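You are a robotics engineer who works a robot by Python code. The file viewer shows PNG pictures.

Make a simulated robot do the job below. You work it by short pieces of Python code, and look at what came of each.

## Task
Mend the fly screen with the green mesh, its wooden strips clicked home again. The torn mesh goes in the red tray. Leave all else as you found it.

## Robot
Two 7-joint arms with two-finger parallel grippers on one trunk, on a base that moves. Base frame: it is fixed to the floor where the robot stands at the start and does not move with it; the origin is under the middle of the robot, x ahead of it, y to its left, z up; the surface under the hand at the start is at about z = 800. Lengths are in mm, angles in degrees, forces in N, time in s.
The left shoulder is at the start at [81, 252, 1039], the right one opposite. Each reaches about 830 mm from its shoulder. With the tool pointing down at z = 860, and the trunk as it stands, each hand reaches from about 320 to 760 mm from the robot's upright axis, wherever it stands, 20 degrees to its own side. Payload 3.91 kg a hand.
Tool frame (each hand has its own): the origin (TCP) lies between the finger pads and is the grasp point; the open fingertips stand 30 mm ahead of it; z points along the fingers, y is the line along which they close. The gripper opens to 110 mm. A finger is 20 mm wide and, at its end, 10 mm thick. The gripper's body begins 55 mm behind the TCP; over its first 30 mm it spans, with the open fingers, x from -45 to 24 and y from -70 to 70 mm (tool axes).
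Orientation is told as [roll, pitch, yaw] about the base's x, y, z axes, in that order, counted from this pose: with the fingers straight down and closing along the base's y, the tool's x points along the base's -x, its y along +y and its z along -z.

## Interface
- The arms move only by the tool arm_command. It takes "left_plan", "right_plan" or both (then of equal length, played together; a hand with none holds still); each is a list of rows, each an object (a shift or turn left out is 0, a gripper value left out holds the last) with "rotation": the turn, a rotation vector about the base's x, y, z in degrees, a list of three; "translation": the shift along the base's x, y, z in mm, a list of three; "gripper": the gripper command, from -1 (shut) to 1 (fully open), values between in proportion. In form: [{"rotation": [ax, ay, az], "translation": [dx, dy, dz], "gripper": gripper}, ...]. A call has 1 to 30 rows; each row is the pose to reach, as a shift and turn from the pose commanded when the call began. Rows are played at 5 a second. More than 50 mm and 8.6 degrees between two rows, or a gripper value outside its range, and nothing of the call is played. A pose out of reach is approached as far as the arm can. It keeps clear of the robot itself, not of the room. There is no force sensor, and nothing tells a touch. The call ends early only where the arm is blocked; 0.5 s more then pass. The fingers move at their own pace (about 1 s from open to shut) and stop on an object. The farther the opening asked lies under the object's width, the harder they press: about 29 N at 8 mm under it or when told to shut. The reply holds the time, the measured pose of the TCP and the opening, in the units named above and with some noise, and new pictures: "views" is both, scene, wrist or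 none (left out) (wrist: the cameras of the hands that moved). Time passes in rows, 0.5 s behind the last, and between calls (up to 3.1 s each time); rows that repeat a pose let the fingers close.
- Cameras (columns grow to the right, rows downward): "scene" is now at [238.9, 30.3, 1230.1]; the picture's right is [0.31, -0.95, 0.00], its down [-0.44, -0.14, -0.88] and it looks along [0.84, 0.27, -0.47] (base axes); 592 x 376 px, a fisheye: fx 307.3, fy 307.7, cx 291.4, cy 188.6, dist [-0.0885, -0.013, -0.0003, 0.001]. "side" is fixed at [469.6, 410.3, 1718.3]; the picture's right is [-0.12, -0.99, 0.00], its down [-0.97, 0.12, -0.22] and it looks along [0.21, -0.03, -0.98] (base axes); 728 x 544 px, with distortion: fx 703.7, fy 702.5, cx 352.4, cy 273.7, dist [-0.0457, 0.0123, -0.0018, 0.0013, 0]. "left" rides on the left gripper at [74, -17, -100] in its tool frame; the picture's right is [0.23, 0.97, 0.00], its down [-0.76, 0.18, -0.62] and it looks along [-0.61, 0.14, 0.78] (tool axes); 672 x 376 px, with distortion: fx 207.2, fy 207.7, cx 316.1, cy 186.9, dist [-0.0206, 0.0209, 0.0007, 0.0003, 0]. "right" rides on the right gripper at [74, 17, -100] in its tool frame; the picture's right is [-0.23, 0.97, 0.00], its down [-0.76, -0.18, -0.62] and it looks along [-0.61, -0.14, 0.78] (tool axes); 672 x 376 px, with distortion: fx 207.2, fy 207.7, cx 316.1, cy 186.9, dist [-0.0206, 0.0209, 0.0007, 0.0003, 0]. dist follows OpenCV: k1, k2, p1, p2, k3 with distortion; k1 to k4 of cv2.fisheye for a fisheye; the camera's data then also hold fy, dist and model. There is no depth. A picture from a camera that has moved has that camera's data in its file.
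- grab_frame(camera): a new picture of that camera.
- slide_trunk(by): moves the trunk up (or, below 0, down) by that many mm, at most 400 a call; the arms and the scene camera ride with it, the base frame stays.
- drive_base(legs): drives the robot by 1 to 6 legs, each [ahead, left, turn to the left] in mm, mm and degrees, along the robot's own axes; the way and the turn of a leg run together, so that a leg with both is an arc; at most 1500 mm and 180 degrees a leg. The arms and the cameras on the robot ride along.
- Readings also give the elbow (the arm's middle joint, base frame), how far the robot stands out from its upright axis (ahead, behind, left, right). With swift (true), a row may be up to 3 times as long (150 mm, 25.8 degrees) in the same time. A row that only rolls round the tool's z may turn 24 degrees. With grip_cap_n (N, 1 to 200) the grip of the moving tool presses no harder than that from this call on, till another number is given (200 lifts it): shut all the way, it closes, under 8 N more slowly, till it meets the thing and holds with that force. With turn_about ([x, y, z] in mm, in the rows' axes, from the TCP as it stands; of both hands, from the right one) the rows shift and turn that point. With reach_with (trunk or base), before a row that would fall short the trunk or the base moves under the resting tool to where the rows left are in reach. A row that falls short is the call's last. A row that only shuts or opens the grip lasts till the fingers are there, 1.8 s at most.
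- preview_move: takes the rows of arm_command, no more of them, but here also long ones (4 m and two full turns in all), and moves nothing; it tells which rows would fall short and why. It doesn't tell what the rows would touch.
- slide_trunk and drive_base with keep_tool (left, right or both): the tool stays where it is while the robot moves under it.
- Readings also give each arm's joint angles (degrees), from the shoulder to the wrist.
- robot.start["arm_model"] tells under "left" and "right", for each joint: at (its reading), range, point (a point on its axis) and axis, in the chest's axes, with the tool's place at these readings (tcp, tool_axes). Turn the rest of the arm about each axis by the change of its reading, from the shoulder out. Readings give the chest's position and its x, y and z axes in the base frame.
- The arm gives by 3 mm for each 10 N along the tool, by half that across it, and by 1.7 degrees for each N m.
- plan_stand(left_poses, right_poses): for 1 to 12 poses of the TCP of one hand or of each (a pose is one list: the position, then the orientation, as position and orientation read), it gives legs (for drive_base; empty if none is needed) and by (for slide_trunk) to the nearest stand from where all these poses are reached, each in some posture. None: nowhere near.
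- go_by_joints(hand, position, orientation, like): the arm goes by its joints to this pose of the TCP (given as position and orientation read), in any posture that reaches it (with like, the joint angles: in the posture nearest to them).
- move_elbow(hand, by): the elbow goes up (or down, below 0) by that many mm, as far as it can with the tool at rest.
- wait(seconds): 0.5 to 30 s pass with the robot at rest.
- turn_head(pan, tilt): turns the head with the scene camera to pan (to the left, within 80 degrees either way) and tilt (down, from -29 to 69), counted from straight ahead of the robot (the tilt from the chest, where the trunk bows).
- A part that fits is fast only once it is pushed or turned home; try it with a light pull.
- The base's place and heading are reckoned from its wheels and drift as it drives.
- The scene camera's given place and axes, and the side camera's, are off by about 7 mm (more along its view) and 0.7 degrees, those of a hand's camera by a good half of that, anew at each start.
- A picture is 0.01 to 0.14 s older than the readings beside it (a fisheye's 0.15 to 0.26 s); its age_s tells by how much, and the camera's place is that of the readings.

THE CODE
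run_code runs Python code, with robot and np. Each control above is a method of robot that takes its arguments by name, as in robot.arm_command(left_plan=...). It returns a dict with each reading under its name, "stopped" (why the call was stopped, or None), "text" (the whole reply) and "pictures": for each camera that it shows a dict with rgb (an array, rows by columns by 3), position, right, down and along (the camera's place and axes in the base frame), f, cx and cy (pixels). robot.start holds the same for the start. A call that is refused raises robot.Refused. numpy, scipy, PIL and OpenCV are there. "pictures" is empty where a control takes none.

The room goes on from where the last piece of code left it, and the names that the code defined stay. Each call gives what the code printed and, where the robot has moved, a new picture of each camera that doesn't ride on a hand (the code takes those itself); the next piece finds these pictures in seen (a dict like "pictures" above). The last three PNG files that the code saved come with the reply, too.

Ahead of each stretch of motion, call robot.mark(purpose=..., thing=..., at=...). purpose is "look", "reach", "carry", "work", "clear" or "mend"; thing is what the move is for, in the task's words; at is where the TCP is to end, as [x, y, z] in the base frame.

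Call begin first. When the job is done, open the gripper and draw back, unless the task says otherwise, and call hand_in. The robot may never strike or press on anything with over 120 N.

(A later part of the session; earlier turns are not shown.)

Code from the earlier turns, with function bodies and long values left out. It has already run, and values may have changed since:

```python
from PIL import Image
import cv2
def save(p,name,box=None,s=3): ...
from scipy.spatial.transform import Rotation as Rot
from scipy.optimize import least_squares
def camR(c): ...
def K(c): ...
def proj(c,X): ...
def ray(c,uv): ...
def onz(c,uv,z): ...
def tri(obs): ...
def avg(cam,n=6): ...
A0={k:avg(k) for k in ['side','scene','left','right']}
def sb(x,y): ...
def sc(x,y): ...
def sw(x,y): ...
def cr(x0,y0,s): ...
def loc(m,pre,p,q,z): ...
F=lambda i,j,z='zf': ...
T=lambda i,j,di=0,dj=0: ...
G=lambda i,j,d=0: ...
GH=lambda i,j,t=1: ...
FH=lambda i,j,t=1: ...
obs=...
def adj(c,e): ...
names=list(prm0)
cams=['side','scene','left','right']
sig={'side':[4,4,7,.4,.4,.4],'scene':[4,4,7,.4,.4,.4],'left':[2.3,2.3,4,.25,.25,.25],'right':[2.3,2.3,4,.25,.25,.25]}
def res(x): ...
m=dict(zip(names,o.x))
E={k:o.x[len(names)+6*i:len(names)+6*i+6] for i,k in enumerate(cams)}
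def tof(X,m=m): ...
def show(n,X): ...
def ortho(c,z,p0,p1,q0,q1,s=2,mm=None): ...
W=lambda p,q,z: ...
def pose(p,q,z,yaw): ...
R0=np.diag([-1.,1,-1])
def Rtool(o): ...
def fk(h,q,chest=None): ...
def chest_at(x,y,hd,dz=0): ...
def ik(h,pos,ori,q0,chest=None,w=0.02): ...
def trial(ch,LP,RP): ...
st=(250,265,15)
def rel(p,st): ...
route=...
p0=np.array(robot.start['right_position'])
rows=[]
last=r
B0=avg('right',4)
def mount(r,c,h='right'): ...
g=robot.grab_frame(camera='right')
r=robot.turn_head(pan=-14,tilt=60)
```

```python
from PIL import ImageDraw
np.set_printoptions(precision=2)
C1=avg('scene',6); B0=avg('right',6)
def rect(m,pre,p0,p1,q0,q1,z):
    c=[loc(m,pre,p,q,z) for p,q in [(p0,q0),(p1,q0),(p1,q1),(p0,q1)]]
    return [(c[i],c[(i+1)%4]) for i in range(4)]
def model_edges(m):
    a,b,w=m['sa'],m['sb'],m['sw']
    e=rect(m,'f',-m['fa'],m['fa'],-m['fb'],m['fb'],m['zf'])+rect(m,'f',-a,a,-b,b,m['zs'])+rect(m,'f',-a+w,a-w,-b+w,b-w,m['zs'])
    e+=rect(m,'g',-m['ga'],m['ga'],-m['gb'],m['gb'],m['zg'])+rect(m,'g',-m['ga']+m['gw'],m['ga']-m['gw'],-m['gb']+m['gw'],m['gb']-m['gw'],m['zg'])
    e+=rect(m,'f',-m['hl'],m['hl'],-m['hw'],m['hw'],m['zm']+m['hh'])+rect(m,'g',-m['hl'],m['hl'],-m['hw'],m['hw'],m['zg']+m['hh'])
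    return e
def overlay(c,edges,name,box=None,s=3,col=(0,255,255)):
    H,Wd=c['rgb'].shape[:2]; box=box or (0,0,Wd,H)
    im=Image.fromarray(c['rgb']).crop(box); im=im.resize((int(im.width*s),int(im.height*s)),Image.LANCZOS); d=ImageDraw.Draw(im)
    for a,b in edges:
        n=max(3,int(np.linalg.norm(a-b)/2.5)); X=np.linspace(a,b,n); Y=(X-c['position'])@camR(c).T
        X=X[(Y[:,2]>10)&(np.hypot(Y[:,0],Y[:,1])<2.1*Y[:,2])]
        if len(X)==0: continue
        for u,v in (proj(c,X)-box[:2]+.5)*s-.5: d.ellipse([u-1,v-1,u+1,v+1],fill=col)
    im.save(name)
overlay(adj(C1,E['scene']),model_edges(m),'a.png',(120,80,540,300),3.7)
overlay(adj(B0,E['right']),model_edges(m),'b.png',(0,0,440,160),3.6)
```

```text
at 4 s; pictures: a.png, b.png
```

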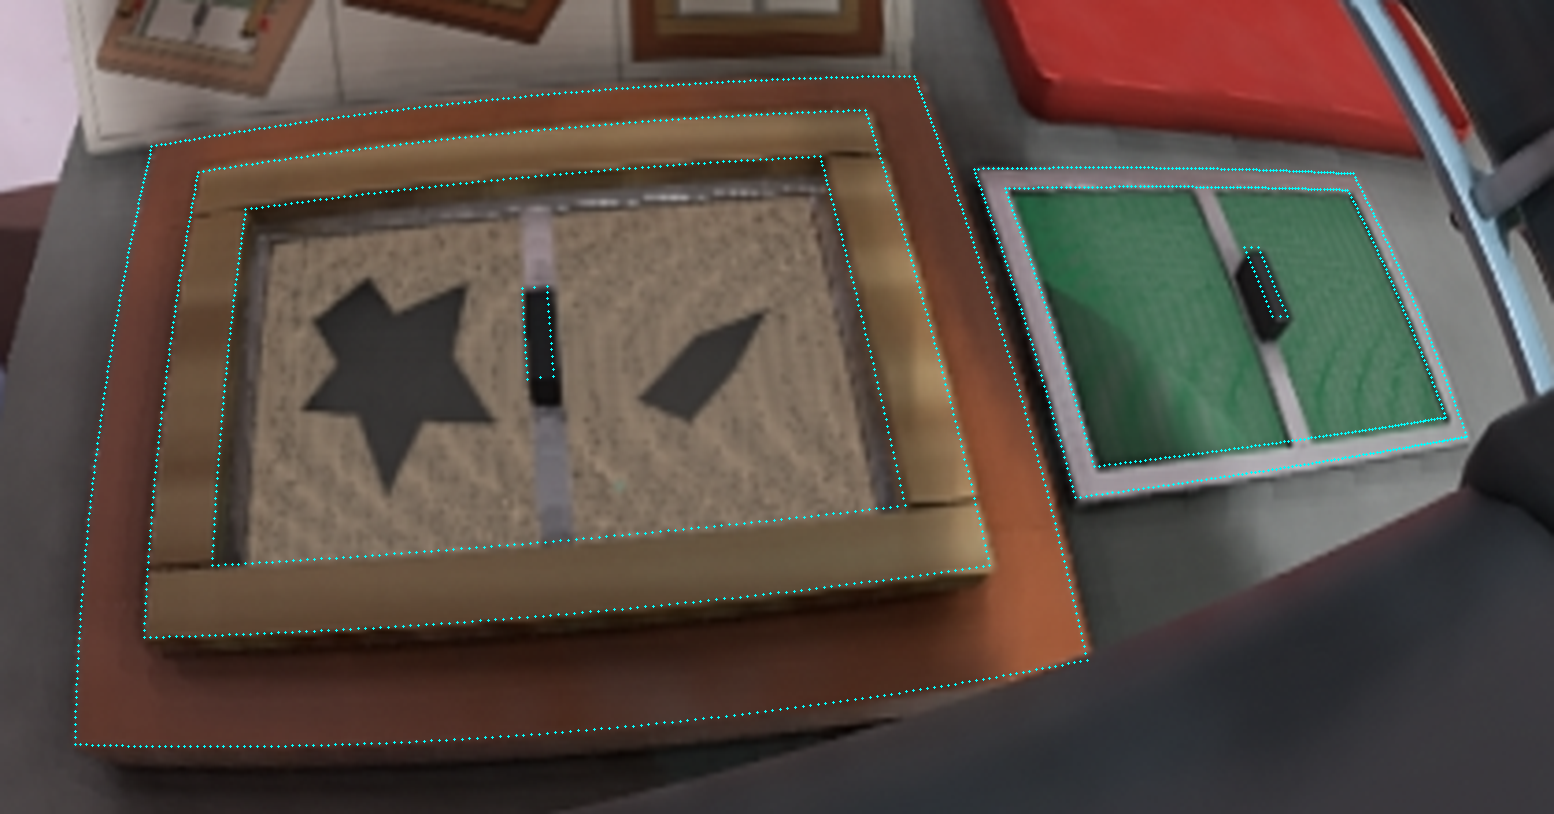

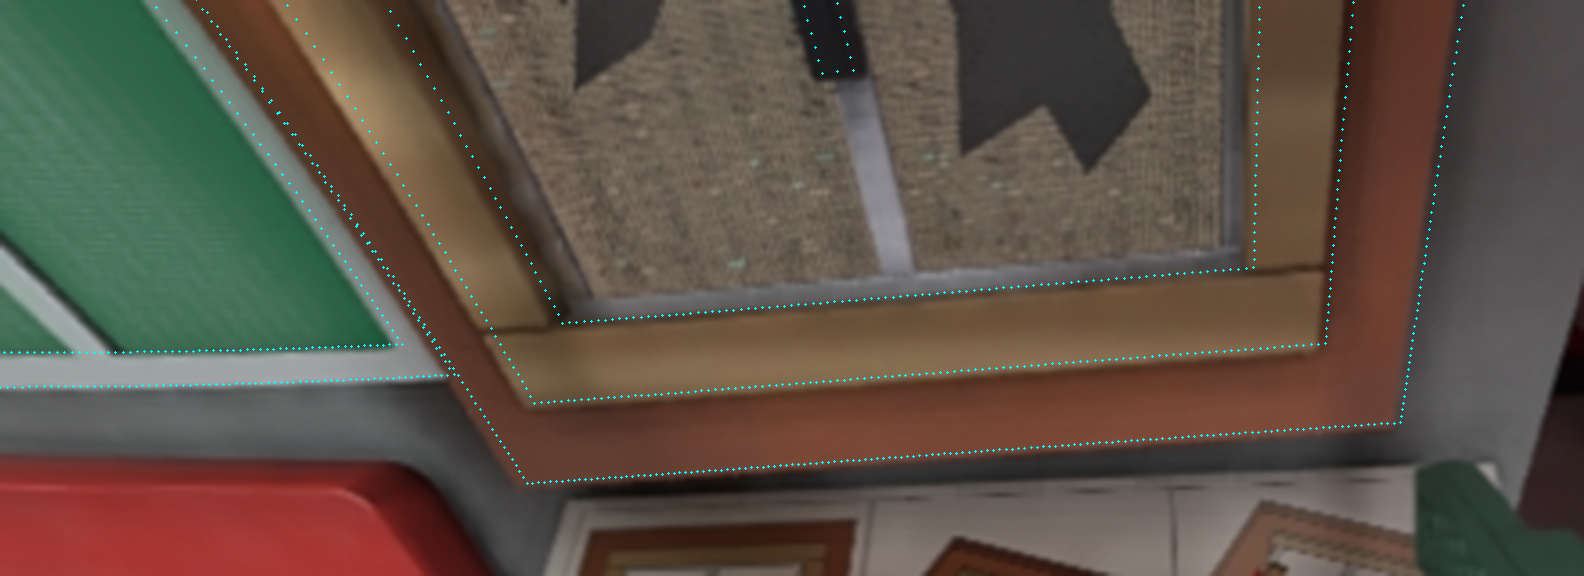

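```python
cmd=dict(pos=np.array(r['right_position'],float),yaw=float(r['right_orientation'][2]),w=110.)
log=[]
def g_of(w): return float(np.clip(w/55-1,-1,1))
def path(wps,v=40,wv=8,rad=25):
    # wps: list of (pos,yaw,width); rounded corners, eased ends
    pts=[np.r_[cmd['pos'],cmd['yaw'],cmd['w']]]+[np.r_[np.array(p,float),y,w] for p,y,w in wps]
    ln=lambda a,b:max(np.linalg.norm((b-a)[:3])/v,abs(b[3]-a[3])/wv,1e-6)
    dense=[pts[0]]
    for i in range(1,len(pts)-1):
        a,b,c=pts[i-1:i+2]
        fa=min(.45,rad/max(np.linalg.norm((b-a)[:3]),1e-6)); fc=min(.45,rad/max(np.linalg.norm((c-b)[:3]),1e-6))
        s,e=b+(a-b)*fa,b+(c-b)*fc
        dense+=[(1-t)**2*s+2*t*(1-t)*b+t*t*e for t in np.linspace(0,1,9)]
    dense.append(pts[-1]); dense=np.array(dense)
    s=np.r_[0,np.cumsum([ln(a,b) for a,b in zip(dense[:-1],dense[1:])])]
    n=int(np.ceil(s[-1]*1.3))+1
    t=np.linspace(0,1,401); vel=np.minimum(1,np.minimum(t,1-t)/.23+.02); u=np.cumsum(vel); u=(u-u[0])/(u[-1]-u[0])
    ss=np.interp(np.arange(1,n+1)/n,t,u)*s[-1]
    return np.array([np.interp(ss,s,dense[:,k]) for k in range(5)]).T
def play(rows,**kw):
    global last
    for i in range(0,len(rows),30):
        ch=rows[i:i+30]
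        plan=[dict(translation=[float(a) for a in x[:3]-cmd['pos']],rotation=[0,0,float(x[3]-cmd['yaw'])],gripper=g_of(x[4])) for x in ch]
        last=robot.arm_command(right_plan=plan,**kw)
        cmd.update(pos=np.array(ch[-1][:3]),yaw=float(ch[-1][3]),w=float(ch[-1][4]))
        log.append((dict(cmd),last))
        d=np.array(last['right_position'])-cmd['pos']
        print('t',last['clock'],'cmd',tof(cmd['pos'],m)[0].round(1),'meas-cmd',d.round(1),'ori',last['right_orientation'],'yaw',round(cmd['yaw'],2),'w',last['right_width'],'stopped',last['stopped'])
        if last['stopped']: print(last['text']); raise RuntimeError('stopped')
    return last
def go(wps,v=40,wv=8,rad=25,**kw): return play(path(wps,v,wv,rad),**kw)
def grip(w,**kw): return play([np.r_[cmd['pos'],cmd['yaw'],w]],**kw)
W=lambda p,q,z:loc(m,'f',p,q,z)
def mark(pu,th,at): robot.mark(purpose=pu,thing=th,at=[round(float(a),1) for a in at])
mark('reach','left short wooden strip',W(0,130,864))
go([(W(0,130,912),m['fyaw'],48)])
B1=avg('right',5); C2=avg('scene',3); B1['tcp']=last
print(last['text'],mount(last,B1))
overlay(adj(B1,E['right']),model_edges(m),'b.png',(0,0,672,280),2.4)
```

```text
t 6.2 cmd [ -0. 130. 912.] meas-cmd [-0.8 -1.   2.6] ori [-0.1, -0.1, 6.0] yaw 5.92 w 47.6 stopped None
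clock: 6.2
left_position: [513.6, 806.0, 991.6]
left_orientation: [0.1, 0.0, 15.1]
left_width: 110.1
left_joint angles: [26.4, 103.3, 23.8, 114.4, 109.0, -99.1, 29.6]
left_elbow: [217.9, 855.5, 1123.7]
right_position: [655.1, 472.5, 914.6]
right_orientation: [-0.1, -0.1, 6.0]
right_width: 47.6
right_joint angles: [130.1, -1.2, -86.2, 87.3, -83.8, 94.1, -82.1]
right_elbow: [697.0, 165.7, 1080.0]
right joints allow a turn about the tool's z of: [260.0, -90.0]
trunk travel left (down, up): [-300.0, 214.0]
robot x, y, heading: [246.3, 271.7, 14.6]
stands out: [499.0, 315.0, 647.0, 308.0]
chest position: [308.9, 286.6, 1051.0]
chest axes: [[0.8057, 0.213, -0.5527], [-0.2557, 0.9668, -0.0001], [0.5343, 0.1414, 0.8334]]
head pan, tilt: [-14.0, 60.0] (array([  74.29,   16.5 , -100.56]), array([[-0.23,  0.97,  0.  ],
       [-0.76, -0.18, -0.62],
       [-0.61, -0.14,  0.78]]))
at 6 s; pictures: scene, side, b.png
```

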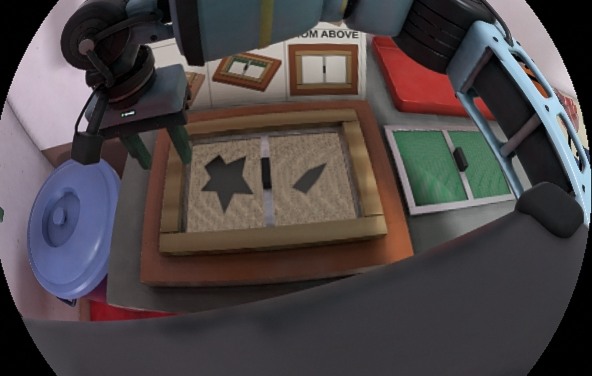

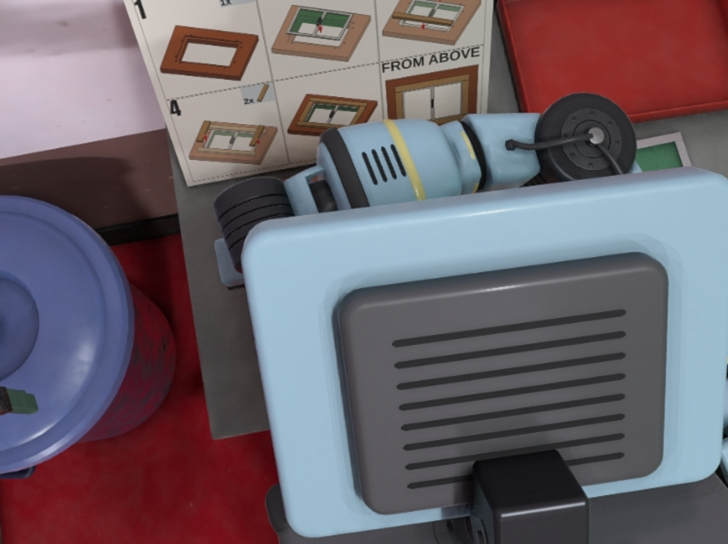

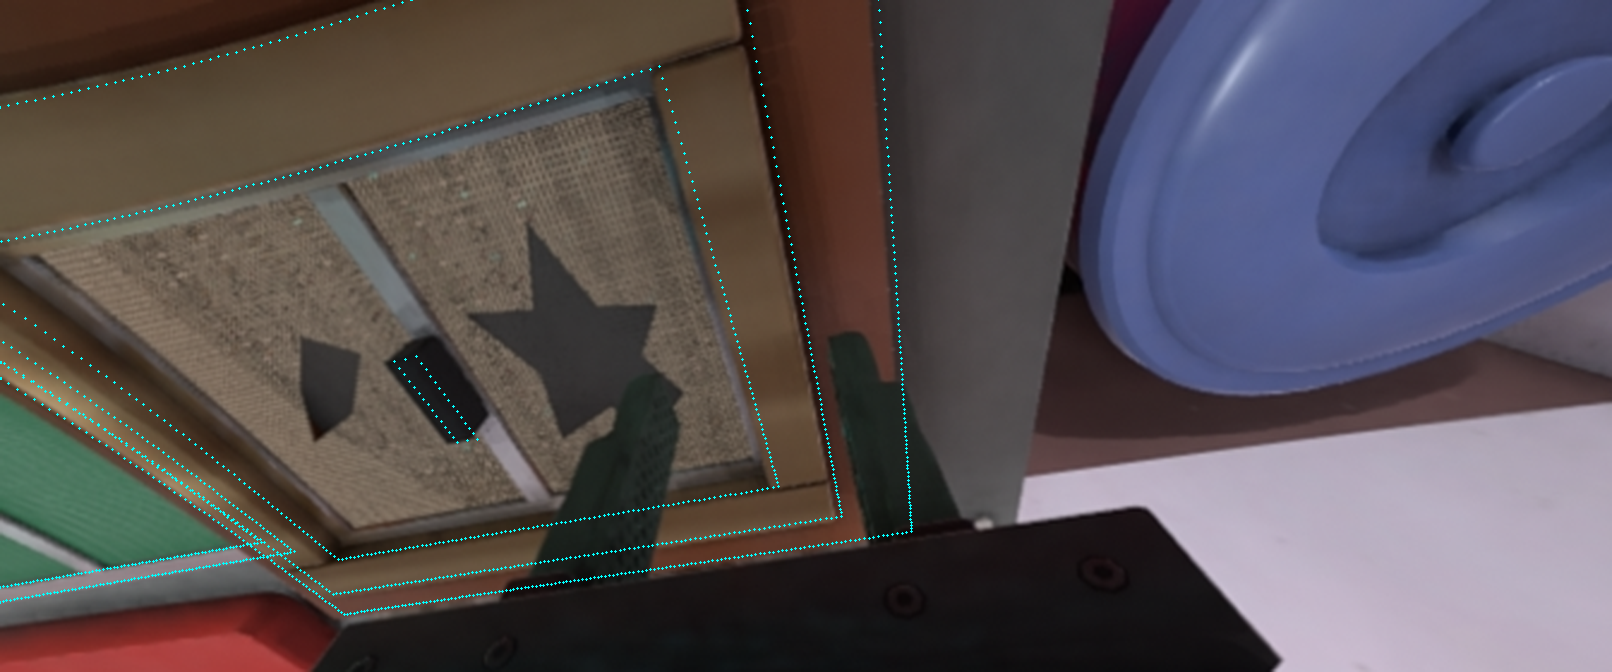

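```python
from scipy.ndimage import map_coordinates, gaussian_filter1d
def seg(pre,f0,f1): return (pre,f0,f1)
def ed_rect(pre,fa,fb,fz,sides='nflr'):
    d={'n':lambda m:((-fa(m),-fb(m)),(-fa(m),fb(m))),'f':lambda m:((fa(m),-fb(m)),(fa(m),fb(m))),'l':lambda m:((-fa(m),fb(m)),(fa(m),fb(m))),'r':lambda m:((-fa(m),-fb(m)),(fa(m),-fb(m)))}
    return {s:(lambda m,s=s:[loc(m,pre,*pq,fz(m)) for pq in d[s](m)]) for s in sides}
ED={}
for nm,args in dict(F=('f',lambda m:m['fa'],lambda m:m['fb'],lambda m:m['zf']),Fb=('f',lambda m:m['fa'],lambda m:m['fb'],lambda m:m['zt']),So=('f',lambda m:m['sa'],lambda m:m['sb'],lambda m:m['zs']),Si=('f',lambda m:m['sa']-m['sw'],lambda m:m['sb']-m['sw'],lambda m:m['zs']),
   Go=('g',lambda m:m['ga'],lambda m:m['gb'],lambda m:m['zg']),Gi=('g',lambda m:m['ga']-m['gw'],lambda m:m['gb']-m['gw'],lambda m:m['zg'])).items():
    for s,f in ed_rect(*args).items(): ED[nm+s]=f
def handmask(c,w):
    # gripper silhouette in the right camera, from the nominal mount
    cc=dict(c); cc.update(position=np.array([74,17,-100.]),right=[-.228,.974,0],down=[-.761,-.179,-.624],along=[-.608,-.141,.781])
    M=np.zeros(c['rgb'].shape[:2],np.uint8)
    for s in (1,-1):
        X=[[x,s*(w/2+y),z] for x in(-13,13) for y,z in [(-3,33),(13,33),(22,5),(30,-50),(-3,-50)]]
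        cv2.fillConvexPoly(M,cv2.convexHull(proj(cc,X).astype(np.int32)),1)
    cv2.fillPoly(M,[np.array([[138,252],[482,203],[525,215],[545,280],[620,376],[40,376]],np.int32)],1)
    return M
def find_edges(c,m,keys,rng=4,mask=None,step=7,thr=3,ED=ED):
    img=c['rgb'].astype(float); H,Wd=img.shape[:2]; out=[]
    for k in keys:
        a,b=ED[k](m); ts=np.linspace(.03,.97,400); X=a+(b-a)*ts[:,None]; Y=(X-c['position'])@camR(c).T
        ok=(Y[:,2]>10)&(np.hypot(Y[:,0],Y[:,1])<1.9*Y[:,2])
        if ok.sum()<5: continue
        ts=ts[ok]; uv=proj(c,X[ok]); tg=np.gradient(uv,axis=0); tg/=np.linalg.norm(tg,axis=1)[:,None]; lastp=np.array([1e9,0])
        for t,u,g in zip(ts,uv,tg):
            if np.linalg.norm(u-lastp)<step or not(6<u[0]<Wd-7 and 6<u[1]<H-7): continue
            if mask is not None and mask[int(u[1]),int(u[0])]: continue
            lastp=u; n=np.array([-g[1],g[0]]); ss=np.arange(-rng-2,rng+2.01,.25); tt=np.arange(-3,3.1,1)
            G_=u+ss[:,None,None]*n+tt[None,:,None]*g
            pr=np.stack([map_coordinates(img[...,j],[G_[...,1],G_[...,0]],order=1,mode='nearest').mean(1) for j in range(3)],1)
            gr=np.linalg.norm(gaussian_filter1d(pr,2,axis=0,order=1),axis=1)*4
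            pk=[i for i in range(8,len(ss)-8) if gr[i]>=gr[i-1] and gr[i]>gr[i+1] and gr[i]>thr]
            if not pk: continue
            i=max(pk,key=lambda i:gr[i]*np.exp(-.5*(ss[i]/rng)**2))
            d=ss[i]+.25*.5*(gr[i-1]-gr[i+1])/(gr[i-1]-2*gr[i]+gr[i+1])
            out.append((k,t,u+d*n,n))
    return out
def edge_res(c,m,eo,ED=ED):
    if not eo: return np.zeros(0)
    ab={k:ED[k](m) for k in set(e[0] for e in eo)}
    X=np.array([ab[k][0]+(ab[k][1]-ab[k][0])*t for k,t,_,_ in eo])
    return ((proj(c,X)-np.array([e[2] for e in eo]))*np.array([e[3] for e in eo])).sum(1)
def odo(c,o):
    Z=Rot.from_euler('z',o[2],degrees=True).as_matrix(); c=dict(c); p0=np.array([669,344,0.])
    c['position']=Z@(c['position']-p0)+p0+[o[0],o[1],0]
    for k in['right','down','along']: c[k]=Z@np.array(c[k])
    return c
al=lambda *n:[a+s for a in n for s in 'nflr']
views=[dict(c=A0['side'],cam='side',pre=1,keys=al('F','So','Si','Go','Gi'),mask=None),
 dict(c=A0['scene'],cam='scene',pre=1,keys=al('F','So','Gi')+['Fbn','Sin','Sir'],mask=None),
 dict(c=A0['right'],cam='right',pre=1,keys=al('F','So','Si','Go','Gi')+['Fbn','Fbr'],mask=handmask(B0,110)),
 dict(c=C1,cam='scene',pre=0,keys=al('F','So','Si','Gi')+['Gol','Gof'],mask=None),
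 dict(c=B0,cam='right',pre=0,keys=al('F','So','Si','Gi')+['Gof'],mask=handmask(B0,110)),
 dict(c=B1,cam='right',pre=0,keys=al('So','Si')+['Fl','Ff','Gif','Gof'],mask=handmask(B0,48))]
ST=dict(m=dict(m),E={k:E[k].copy() for k in cams},o=np.array([0.,-2.5,0]))
def vcam(v,ST):
    c=adj(v['c'],ST['E'][v['cam']]+v.get('e',np.zeros(6)))
    return odo(c,ST['o']) if v['pre'] else c
def fit(views,ST,free,rngs=(4,2.5,1.5),usepts=True,prior={}):
    for it,rng in enumerate(rngs):
        for v in views:
            mm=dict(ST['m'])
            if it==0 and ST.get('first',1): mm['fy']-=2.5; mm['gy']-=2.5
            v['eo']=find_edges(vcam(v,ST),mm,v['keys'],rng,v['mask'])
        ST['first']=0; nf=len(free)
        def unpack(x):
            S=dict(m={**ST['m'],**dict(zip(free,x))},E={k:x[nf+6*i:nf+6*i+6] for i,k in enumerate(cams)},o=x[nf+24:nf+27])
            for i,v in enumerate(views): v['e']=x[nf+27+6*i:nf+33+6*i]
            return S
        def rs(x):
            S=unpack(x); R_=[]
            for v in views:
                e=edge_res(vcam(v,S),S['m'],v['eo']); R_+=[np.sign(e)*np.sqrt(np.log1p((e/.5)**2))*.5]
                R_+=[v['e']/(np.array([.4,.4,.4,.06,.06,.06]) if v['cam']=='right' else np.array([.7,.7,.7,.15,.15,.15]))]
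            if usepts:
                cc={k:odo(adj(A0[k],S['E'][k]),S['o']) for k in cams}
                R_+=[(proj(cc[k],f(S['m']))[0]-uv)/1.2 for k,f,uv in obs]
            R_+=[S['E'][k]/sig[k] for k in cams]+[S['o']/[5,5,.5]]+[np.array([(S['m'][k]-a)/b for k,(a,b) in prior.items()])]
            return np.concatenate(R_)
        x0=np.r_[[ST['m'][k] for k in free],np.concatenate([ST['E'][k] for k in cams]),ST['o'],np.concatenate([v.get('e',np.zeros(6)) for v in views])]
        o=least_squares(rs,x0,max_nfev=12); ST.update(unpack(o.x))
    sd=np.sqrt(np.diag(np.linalg.pinv(o.jac.T@o.jac)))
    print(' '.join(f'{k}={ST["m"][k]:.2f}({s:.2f})' for k,s in zip(free,sd))); print(ST['E'],ST['o'])
    for v in views:
        e=edge_res(vcam(v,ST),ST['m'],v['eo']); ks=np.array([x[0] for x in v['eo']])
        print(v['cam'],len(e),v['e'],' '.join(f'{k}:{np.median(e[ks==k]):.1f}' for k in v['keys'] if (ks==k).sum()>2))
import time; t0=time.time()
fit(views,ST,names); print(time.time()-t0)
overlay(vcam(views[-1],ST),model_edges(ST['m']),'b.png',(0,0,450,280),3.5)
```

```text
fx=669.17(1.64) fy=343.53(1.62) fyaw=5.80(0.14) fa=139.67(0.48) fb=179.63(0.60) zt=801.92(2.01) zf=833.15(1.94) sa=104.37(0.36) sb=144.46(0.48) sw=25.14(0.13) zs=847.66(1.91) gx=718.63(2.09) gy=18.67(2.34) gyaw=5.27(0.16) ga=84.78(0.33) gb=124.83(0.45) zg=806.33(2.03) gw=12.09(0.18) hl=19.22(0.54) hw=4.44(0.60) hh=20.19(1.48) zm=833.07(2.31)
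{'side': array([-2.45,  0.12, -3.21,  0.32, -0.24,  0.21]), 'scene': array([  0.35,   2.71, -10.43,   0.66,  -0.06,  -0.58]), 'left': array([-1.74,  1.23, -1.67,  0.16,  0.24,  0.31]), 'right': array([ 3.03, -1.35,  2.  , -0.13,  0.14,  0.17])} [ 0.82 -1.53 -0.11]
side 464 [-0.11 -0.1   0.35 -0.   -0.02 -0.01] Fn:0.0 Ff:-0.1 Fl:0.1 Fr:-0.0 Son:0.0 Sof:-0.0 Sol:-0.1 Sor:0.2 Sin:0.6 Sif:-0.0 Sil:-1.1 Sir:-0.1 Gon:0.0 Gof:-0.0 Gol:-0.1 Gor:0.1 Gin:-0.0 Gif:-0.0 Gil:0.1 Gir:-0.0
scene 199 [ 0.03 -0.07  0.33  0.02 -0.05 -0.03] Fn:0.1 Ff:-0.1 Fl:-0.1 Fr:-0.1 Son:0.0 Sof:-0.2 Sol:0.1 Sor:0.2 Gin:-0.1 Gif:0.2 Gil:0.3 Gir:-0.3 Fbn:0.1 Sin:0.0 Sir:0.0
right 272 [ 0.1   0.05 -0.07  0.01 -0.01  0.04] Fn:-0.2 Ff:0.1 Fr:-0.1 Son:-0.1 Sof:-0.3 Sor:-0.2 Sin:0.3 Sif:0.0 Sil:0.6 Sir:-0.0 Gon:0.2 Gof:-0.1 Gol:0.1 Gor:-0.0 Gin:-0.0 Gif:0.3 Gil:0.2 Gir:-0.1 Fbn:-0.0 Fbr:-0.1
scene 341 [ 0.22 -0.14 -0.16 -0.07 -0.04  0.08] Fn:-0.0 Ff:-0.0 Fl:0.0 Fr:-0.1 Son:0.0 Sof:0.0 Sol:-0.0 Sor:0.1 Sin:-0.1 Sif:0.1 Sil:0.1 Sir:-0.2 Gin:0.1 Gif:-0.1 Gil:0.0 Gir:-0.1 Gol:0.3 Gof:-0.1
right 218 [-0.07 -0.18 -0.35 -0.05  0.03 -0.02] Ff:-0.0 Fl:-0.1 Fr:0.1 Sof:0.2 Sol:0.0 Sor:0.1 Sif:-0.2 Sil:0.0 Sir:0.1 Gif:-0.2 Gil:-0.1 Gof:0.0
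right 227 [ 0.2   0.11  0.36  0.03 -0.05  0.  ] Son:0.1 Sof:0.1 Sol:0.9 Sor:0.0 Sin:-0.3 Sif:0.0 Sil:-0.4 Sir:-0.4 Fl:-0.1 Gif:0.1 Gof:0.1
97.50770211219788
at 6 s; pictures: b.png
```

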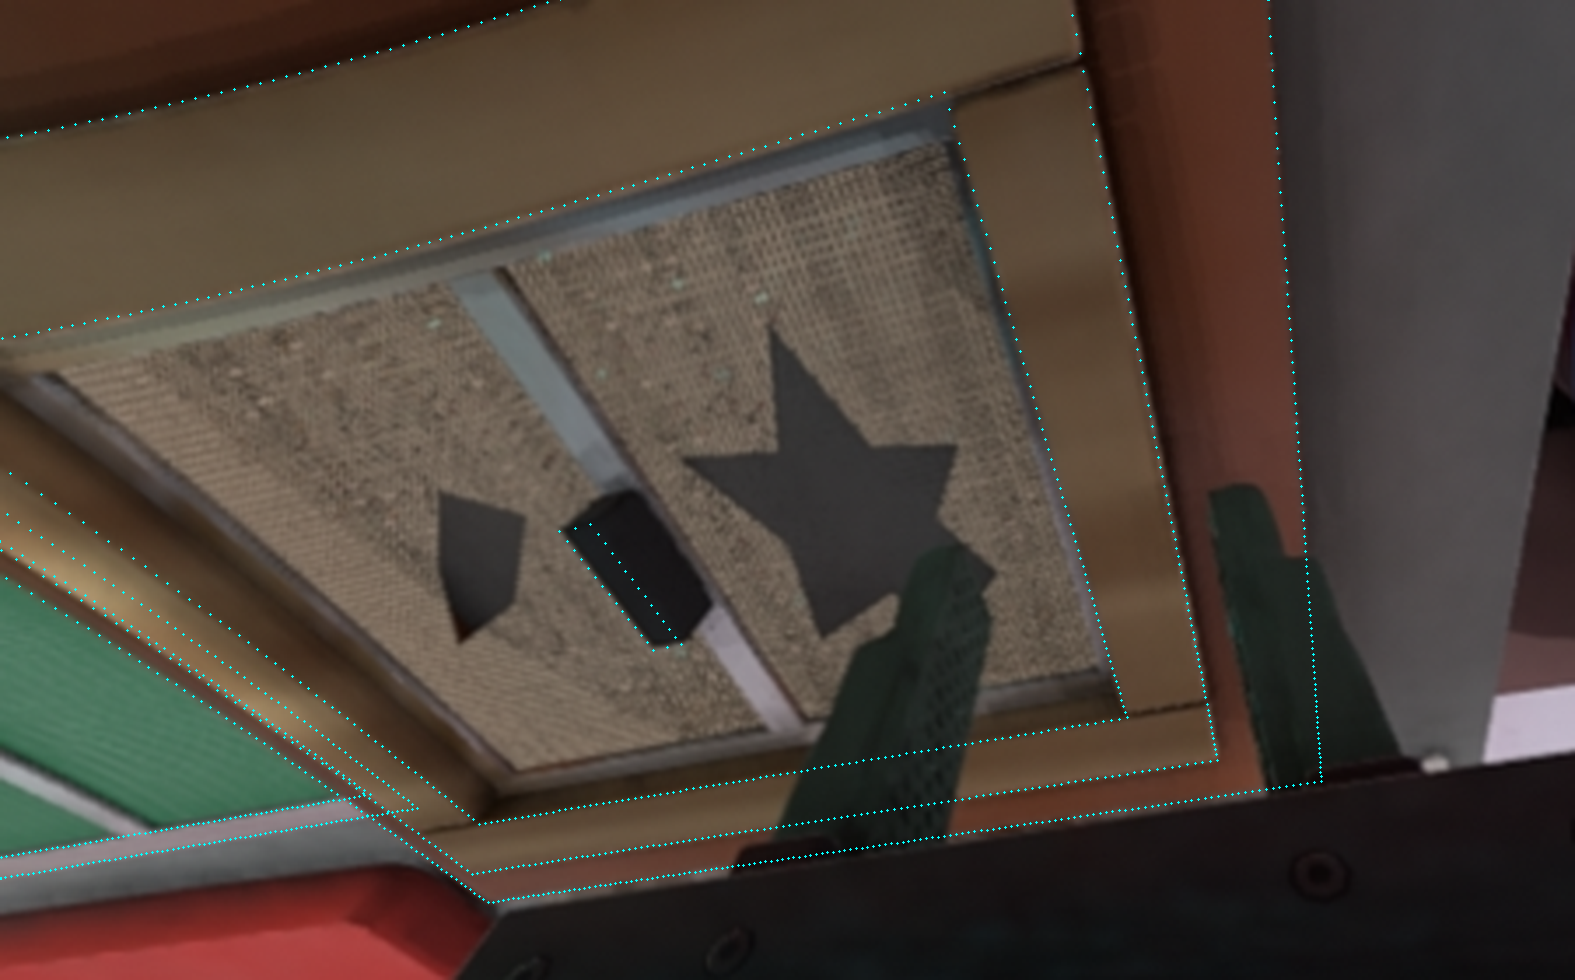

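```python
m=ST['m']
def bright(c,g=.6):
    return (255*(c['rgb']/255.)**g).astype(np.uint8)
a=np.vstack([bright(B0)[115:235,180:460],bright(B1)[115:235,180:460]])
save(a,'a.png',None,5.5)
print(B0['position'],B1['position'],B1['right'],B1['down'],B1['along'])
```

```text
[ 687.3  431.4 1124.2] [ 579.3  481.3 1015. ] [ 0.13  0.99 -0.  ] [ 0.77 -0.1   0.62] [ 0.62 -0.08 -0.78]
at 6 s; pictures: a.png
```

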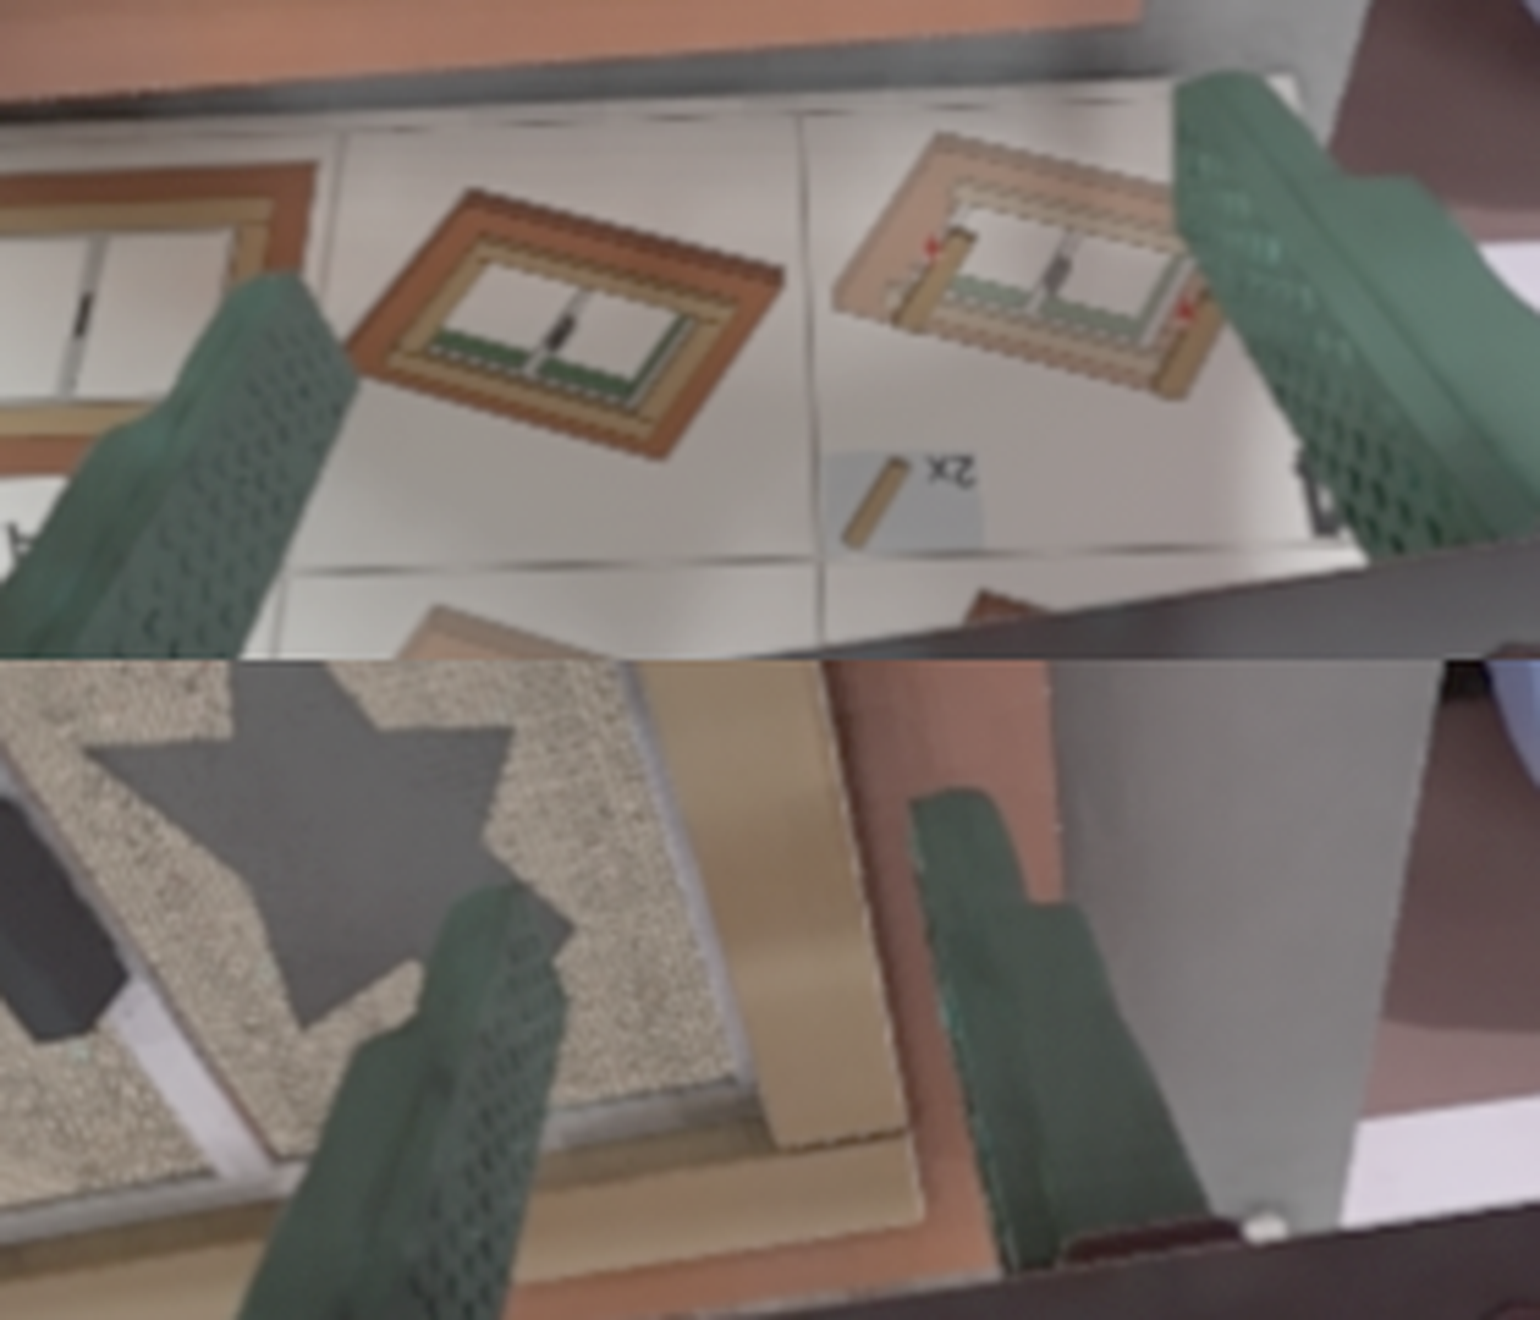

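```python
fc=cr(180,115,5.5)
fobs=[(110.1,1,1,fc(1176,90)),(110.1,-1,1,fc(1176,228)),(110.1,1,-1,fc(298,277)),(110.1,-1,-1,fc(360,378)),(47.6,1,1,fc(910,143)),(47.6,1,-1,fc(528,226)),(47.6,-1,-1,fc(568,340))]
nom=dict(B1); nom.update(position=np.array([74,17,-100.]),right=np.array([-.228,.974,0]),down=np.array([-.761,-.179,-.624]),along=np.array([-.608,-.141,.781]))
def fres(e,px=10,pz=30,py=0):
    c=adj(nom,e); return np.concatenate([proj(c,[sx*px,sy*(w/2+py),pz])[0]-uv for w,sx,sy,uv in fobs])
print(fres(np.zeros(6)).reshape(-1,2)); print(fres(ST['E']['right']).reshape(-1,2))
o=least_squares(lambda x:np.r_[fres(x[:6],*x[6:])/.5,x[:6]/sig['right'],(x[6:]-[10,30,0])/[1,1,.5]],np.r_[np.zeros(6),10,30,0])
print(o.x,np.sqrt(np.diag(np.linalg.inv(o.jac.T@o.jac))),fres(o.x[:6],*o.x[6:]).reshape(-1,2))
```

```text
[[ 1.44 -4.11]
 [ 1.4  -2.9 ]
 [ 6.02 -4.94]
 [ 6.15 -1.96]
 [ 2.35 -3.69]
 [ 4.8  -4.45]
 [ 6.2  -2.54]]
[[-1.38 -2.25]
 [-1.19 -0.78]
 [ 1.46 -3.17]
 [ 2.02 -0.03]
 [-1.12 -1.84]
 [ 0.59 -2.63]
 [ 2.38 -0.54]]
[ 2.61 -2.44  3.07 -0.05 -0.1   0.15  9.1  29.56  0.54] [0.64 0.84 1.22 0.24 0.23 0.14 0.16 0.95 0.3 ] [[-0.02  0.11]
 [-0.03 -0.68]
 [ 0.14 -0.63]
 [-0.16  0.65]
 [-0.09  0.47]
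 [-0.41 -0.05]
 [ 0.7   0.06]]
at 6 s; pictures: none, as the robot has not moved
```

```python
def edge_res(c,m,eo,ED=ED,_c={}):
    if not eo: return np.zeros(0)
    key=id(eo)
    if key not in _c or _c[key][0] is not eo:
        ks=sorted(set(e[0] for e in eo)); _c[key]=(eo,ks,np.array([ks.index(e[0]) for e in eo]),np.array([e[1] for e in eo])[:,None],np.array([e[2] for e in eo]),np.array([e[3] for e in eo]))
    _,ks,ix,t,uv,n=_c[key]; ab=np.array([ED[k](m) for k in ks])[ix]
    return ((proj(c,ab[:,0]+(ab[:,1]-ab[:,0])*t)-uv)*n).sum(1)
ST['m'].update(px=9.1,pz=29.6,py=.4)
def fit(views,ST,free,rngs=(2.5,1.5),prior={},verbose=True):
    free=free+['px','pz','py']; prior={**prior,'px':(10,1),'pz':(30,.7),'py':(0,.4),'hl':(19.5,.5),'hw':(4.7,.5),'hh':(20,1)}
    for it,rng in enumerate(rngs):
        for v in views:
            if it==len(rngs)-1 or 'eo' not in v or v.get('new'): v['eo']=find_edges(vcam(v,ST),ST['m'],v['keys'],rng,v['mask'])
        nf=len(free); cache={}
        def unpack(x):
            S=dict(m={**ST['m'],**dict(zip(free,x))},E={k:x[nf+6*i:nf+6*i+6] for i,k in enumerate(cams)},o=x[nf+24:nf+27])
            for i,v in enumerate(views): v['e']=x[nf+27+6*i:nf+33+6*i]
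            return S
        def rs(x):
            S=unpack(x); R_=[]
            for i,v in enumerate(views):
                key=(i,x[:nf].tobytes(),S['E'][v['cam']].tobytes(),v['e'].tobytes(),S['o'].tobytes() if v['pre'] else 0)
                if key not in cache:
                    e=edge_res(vcam(v,S),S['m'],v['eo']); cache[key]=np.sign(e)*np.sqrt(np.log1p((e/.5)**2))*.5
                R_+=[cache[key],v['e']/(np.array([.4,.4,.4,.06,.06,.06]) if v['cam']=='right' else np.array([.7,.7,.7,.15,.15,.15]))]
            key=x[:nf+27].tobytes()
            if key not in cache:
                cc={k:odo(adj(A0[k],S['E'][k]),S['o']) for k in cams}
                cache[key]=np.concatenate([((proj(cc[k],[f(S['m']) for kk,f,uv in obs if kk==k])-[uv for kk,f,uv in obs if kk==k])/1.2).ravel() for k in cams]+[fres(S['E']['right'],S['m']['px'],S['m']['pz'],S['m']['py'])/.6])
            R_+=[cache[key]]+[S['E'][k]/sig[k] for k in cams]+[S['o']/[5,5,.5]]+[np.array([(S['m'][k]-a)/b for k,(a,b) in prior.items()])]
            return np.concatenate(R_)
        x0=np.r_[[ST['m'][k] for k in free],np.concatenate([ST['E'][k] for k in cams]),ST['o'],np.concatenate([v.get('e',np.zeros(6)) for v in views])]
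        o=least_squares(rs,x0,max_nfev=12); ST.update(unpack(o.x))
    for v in views: v['new']=0
    sd=np.sqrt(np.diag(np.linalg.pinv(o.jac.T@o.jac)))
    print(' '.join(f'{k}={ST["m"][k]:.2f}({s:.2f})' for k,s in zip(free,sd))); print(ST['E'],ST['o'])
    for v in views[-3:]:
        e=edge_res(vcam(v,ST),ST['m'],v['eo']); ks=np.array([x[0] for x in v['eo']])
        print(v['cam'],len(e),v['e'],' '.join(f'{k}:{np.median(e[ks==k]):.1f}' for k in v['keys'] if (ks==k).sum()>2))
t0=time.time(); fit(views,ST,names,rngs=(1.5,)); print(time.time()-t0); m=ST['m']
```

```text
fx=669.23(0.65) fy=343.67(0.51) fyaw=5.83(0.12) fa=139.71(0.44) fb=179.70(0.55) zt=800.20(1.44) zf=831.39(1.30) sa=104.38(0.33) sb=144.48(0.44) sw=25.09(0.12) zs=845.90(1.25) gx=718.84(1.08) gy=18.77(1.36) gyaw=5.30(0.15) ga=84.79(0.31) gb=124.84(0.41) zg=804.56(1.42) gw=12.10(0.18) hl=19.37(0.36) hw=4.58(0.36) hh=19.98(0.79) zm=831.33(1.66) px=9.09(0.19) pz=29.70(0.65) py=0.46(0.27)
{'side': array([-2.58, -0.01, -1.78,  0.34, -0.22,  0.21]), 'scene': array([ 0.39,  3.62, -9.2 ,  0.7 , -0.03, -0.57]), 'left': array([-1.56,  0.62, -0.45,  0.13,  0.22,  0.31]), 'right': array([ 3.29, -2.35,  3.42, -0.13,  0.14,  0.18])} [ 0.65 -1.69 -0.08]
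scene 342 [ 0.22 -0.26 -0.01 -0.11 -0.04  0.09] Fn:0.0 Ff:-0.0 Fl:0.0 Fr:-0.1 Son:0.0 Sof:0.0 Sol:-0.0 Sor:0.1 Sin:-0.1 Sif:0.1 Sil:0.1 Sir:-0.2 Gin:0.1 Gif:-0.1 Gil:0.0 Gir:-0.1 Gol:0.2 Gof:-0.1
right 218 [-0.07 -0.19 -0.38 -0.05  0.03 -0.02] Ff:-0.0 Fl:-0.2 Fr:0.1 Sof:0.1 Sol:0.0 Sor:0.1 Sif:-0.2 Sil:0.0 Sir:0.2 Gif:-0.2 Gil:-0.1 Gof:0.0
right 226 [ 0.2   0.09  0.35  0.03 -0.04 -0.  ] Son:-0.0 Sof:0.1 Sol:0.9 Sor:0.0 Sin:0.0 Sif:0.1 Sil:-0.4 Sir:-0.3 Fl:-0.0 Gif:0.1 Gof:0.1
5.972099542617798
at 6 s; pictures: none, as the robot has not moved
```

```python
Mn=camR(nom)
def tcp_of(c):
    Rt=camR(c).T@Mn
    e=Rot.from_matrix(Rt@R0.T).as_euler('xyz',degrees=True)
    return c['position']-Rt@np.array([74,17,-100.]),e
def look(n=4,name='b.png',box=(0,0,672,280),s=2.4,ov=None,g=.75):
    c=avg('right',n); X,e=tcp_of(c); print('cam tcp',tof(X,m)[0].round(2),'-cmd',(X-cmd['pos']).round(2),'ori',e.round(2))
    c['X'],c['ori'],c['w']=X,e,last['right_width']
    d=adj(c,ST['E']['right']); d['rgb']=bright(c,g)
    overlay(d,ov or [],name,box,s); return c
X,e=tcp_of(B1); print(X-cmd['pos'],e)
cmd['pos']=X.copy(); cmd['yaw']=float(e[2])
ZG=863.3; FY=m['fyaw']
mark('reach','left short wooden strip',W(0,132,ZG))
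go([(W(0,132,895),FY,48),(W(0,132,ZG),FY,48)],v=20)
B2=look(name='a.png',ov=model_edges(m))
grip(10)
B3=look()
```

```text
[-1.2  -1.75  3.09] [-0.16 -0.03  5.93]
t 7.6 cmd [  0.  132.  863.3] meas-cmd [-0.  -0.1 -2.1] ori [0.2, -0.2, 5.9] yaw 5.83 w 47.6 stopped None
cam tcp [  1.49 133.19 862.25] -cmd [ 1.36  1.33 -1.05] ori [ 0.1  -0.14  5.92]
t 8.3 cmd [  0.  132.  863.3] meas-cmd [-0.3  0.  -2. ] ori [0.3, -0.2, 5.9] yaw 5.83 w 25.0 stopped None
cam tcp [  1.11 133.38 862.36] -cmd [ 0.97  1.49 -0.94] ori [ 0.2  -0.09  5.91]
at 8 s; pictures: scene, side, a.png, b.png
```

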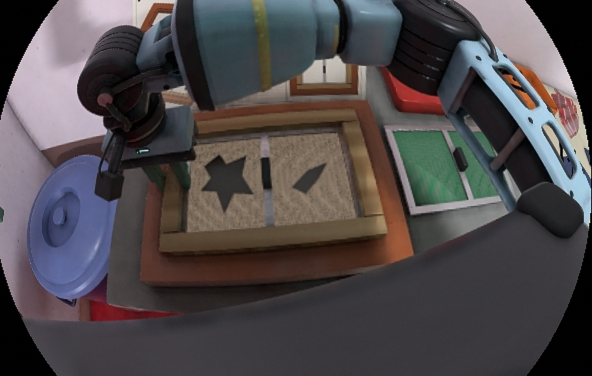

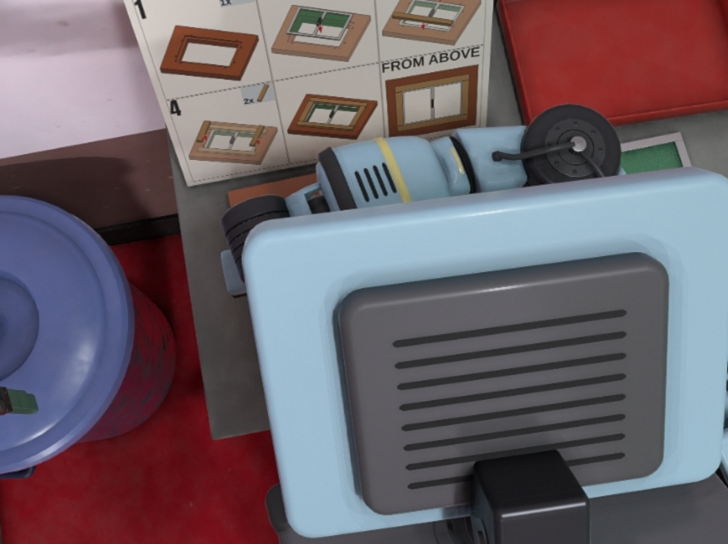

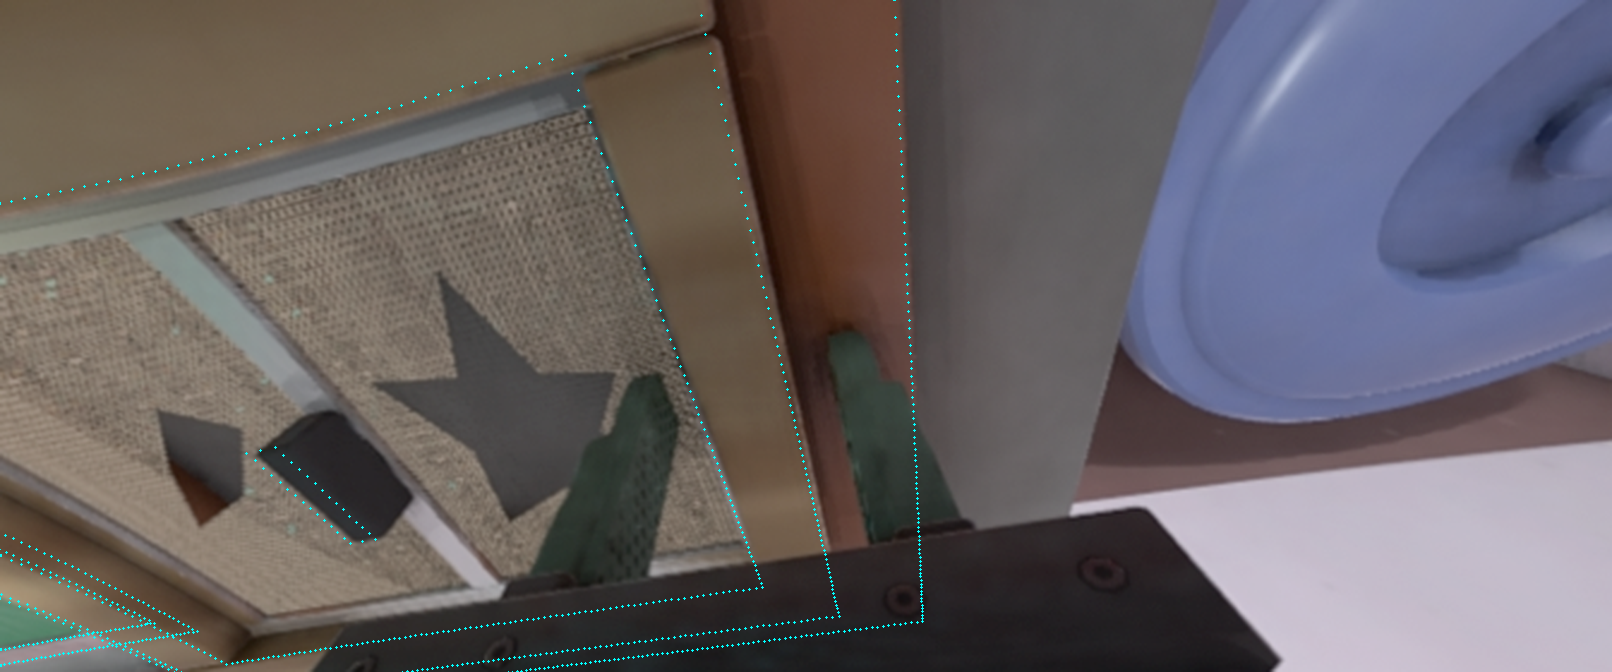

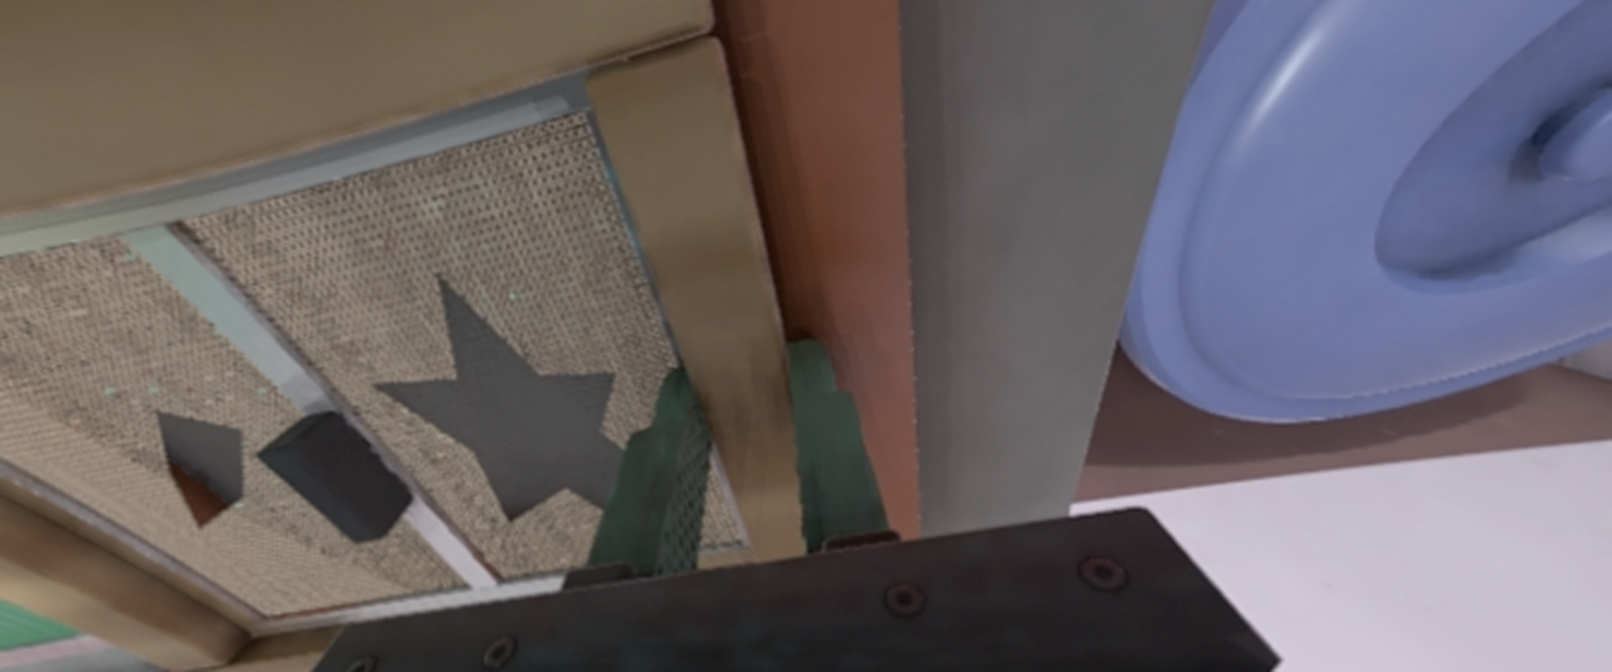

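```python
seat={}; seat['L']=dict(pos=cmd['pos'].copy(),yaw=cmd['yaw'],pic=B3)
C3=avg('scene',3)
mark('work','left short wooden strip',cmd['pos']+[0,0,12])
p0=cmd['pos'].copy()
play([np.r_[p0+[0,0,z],cmd['yaw'],10] for z in (2,5,8.5,12)])
B4=look(); C4=avg('scene',3)
save(np.vstack([bright(C3)[100:300,100:450],bright(C4)[100:300,100:450]]),'a.png',None,3.5)
```

```text
t 9.4 cmd [  0.  132.  875.3] meas-cmd [ 1.2  1.4 -1.6] ori [0.3, -0.2, 5.9] yaw 5.83 w 25.0 stopped None
cam tcp [  2.81 133.09 872.78] -cmd [ 2.68  1.37 -2.52] ori [ 0.15 -0.1   5.9 ]
at 9 s; pictures: scene, side, b.png, a.png
```

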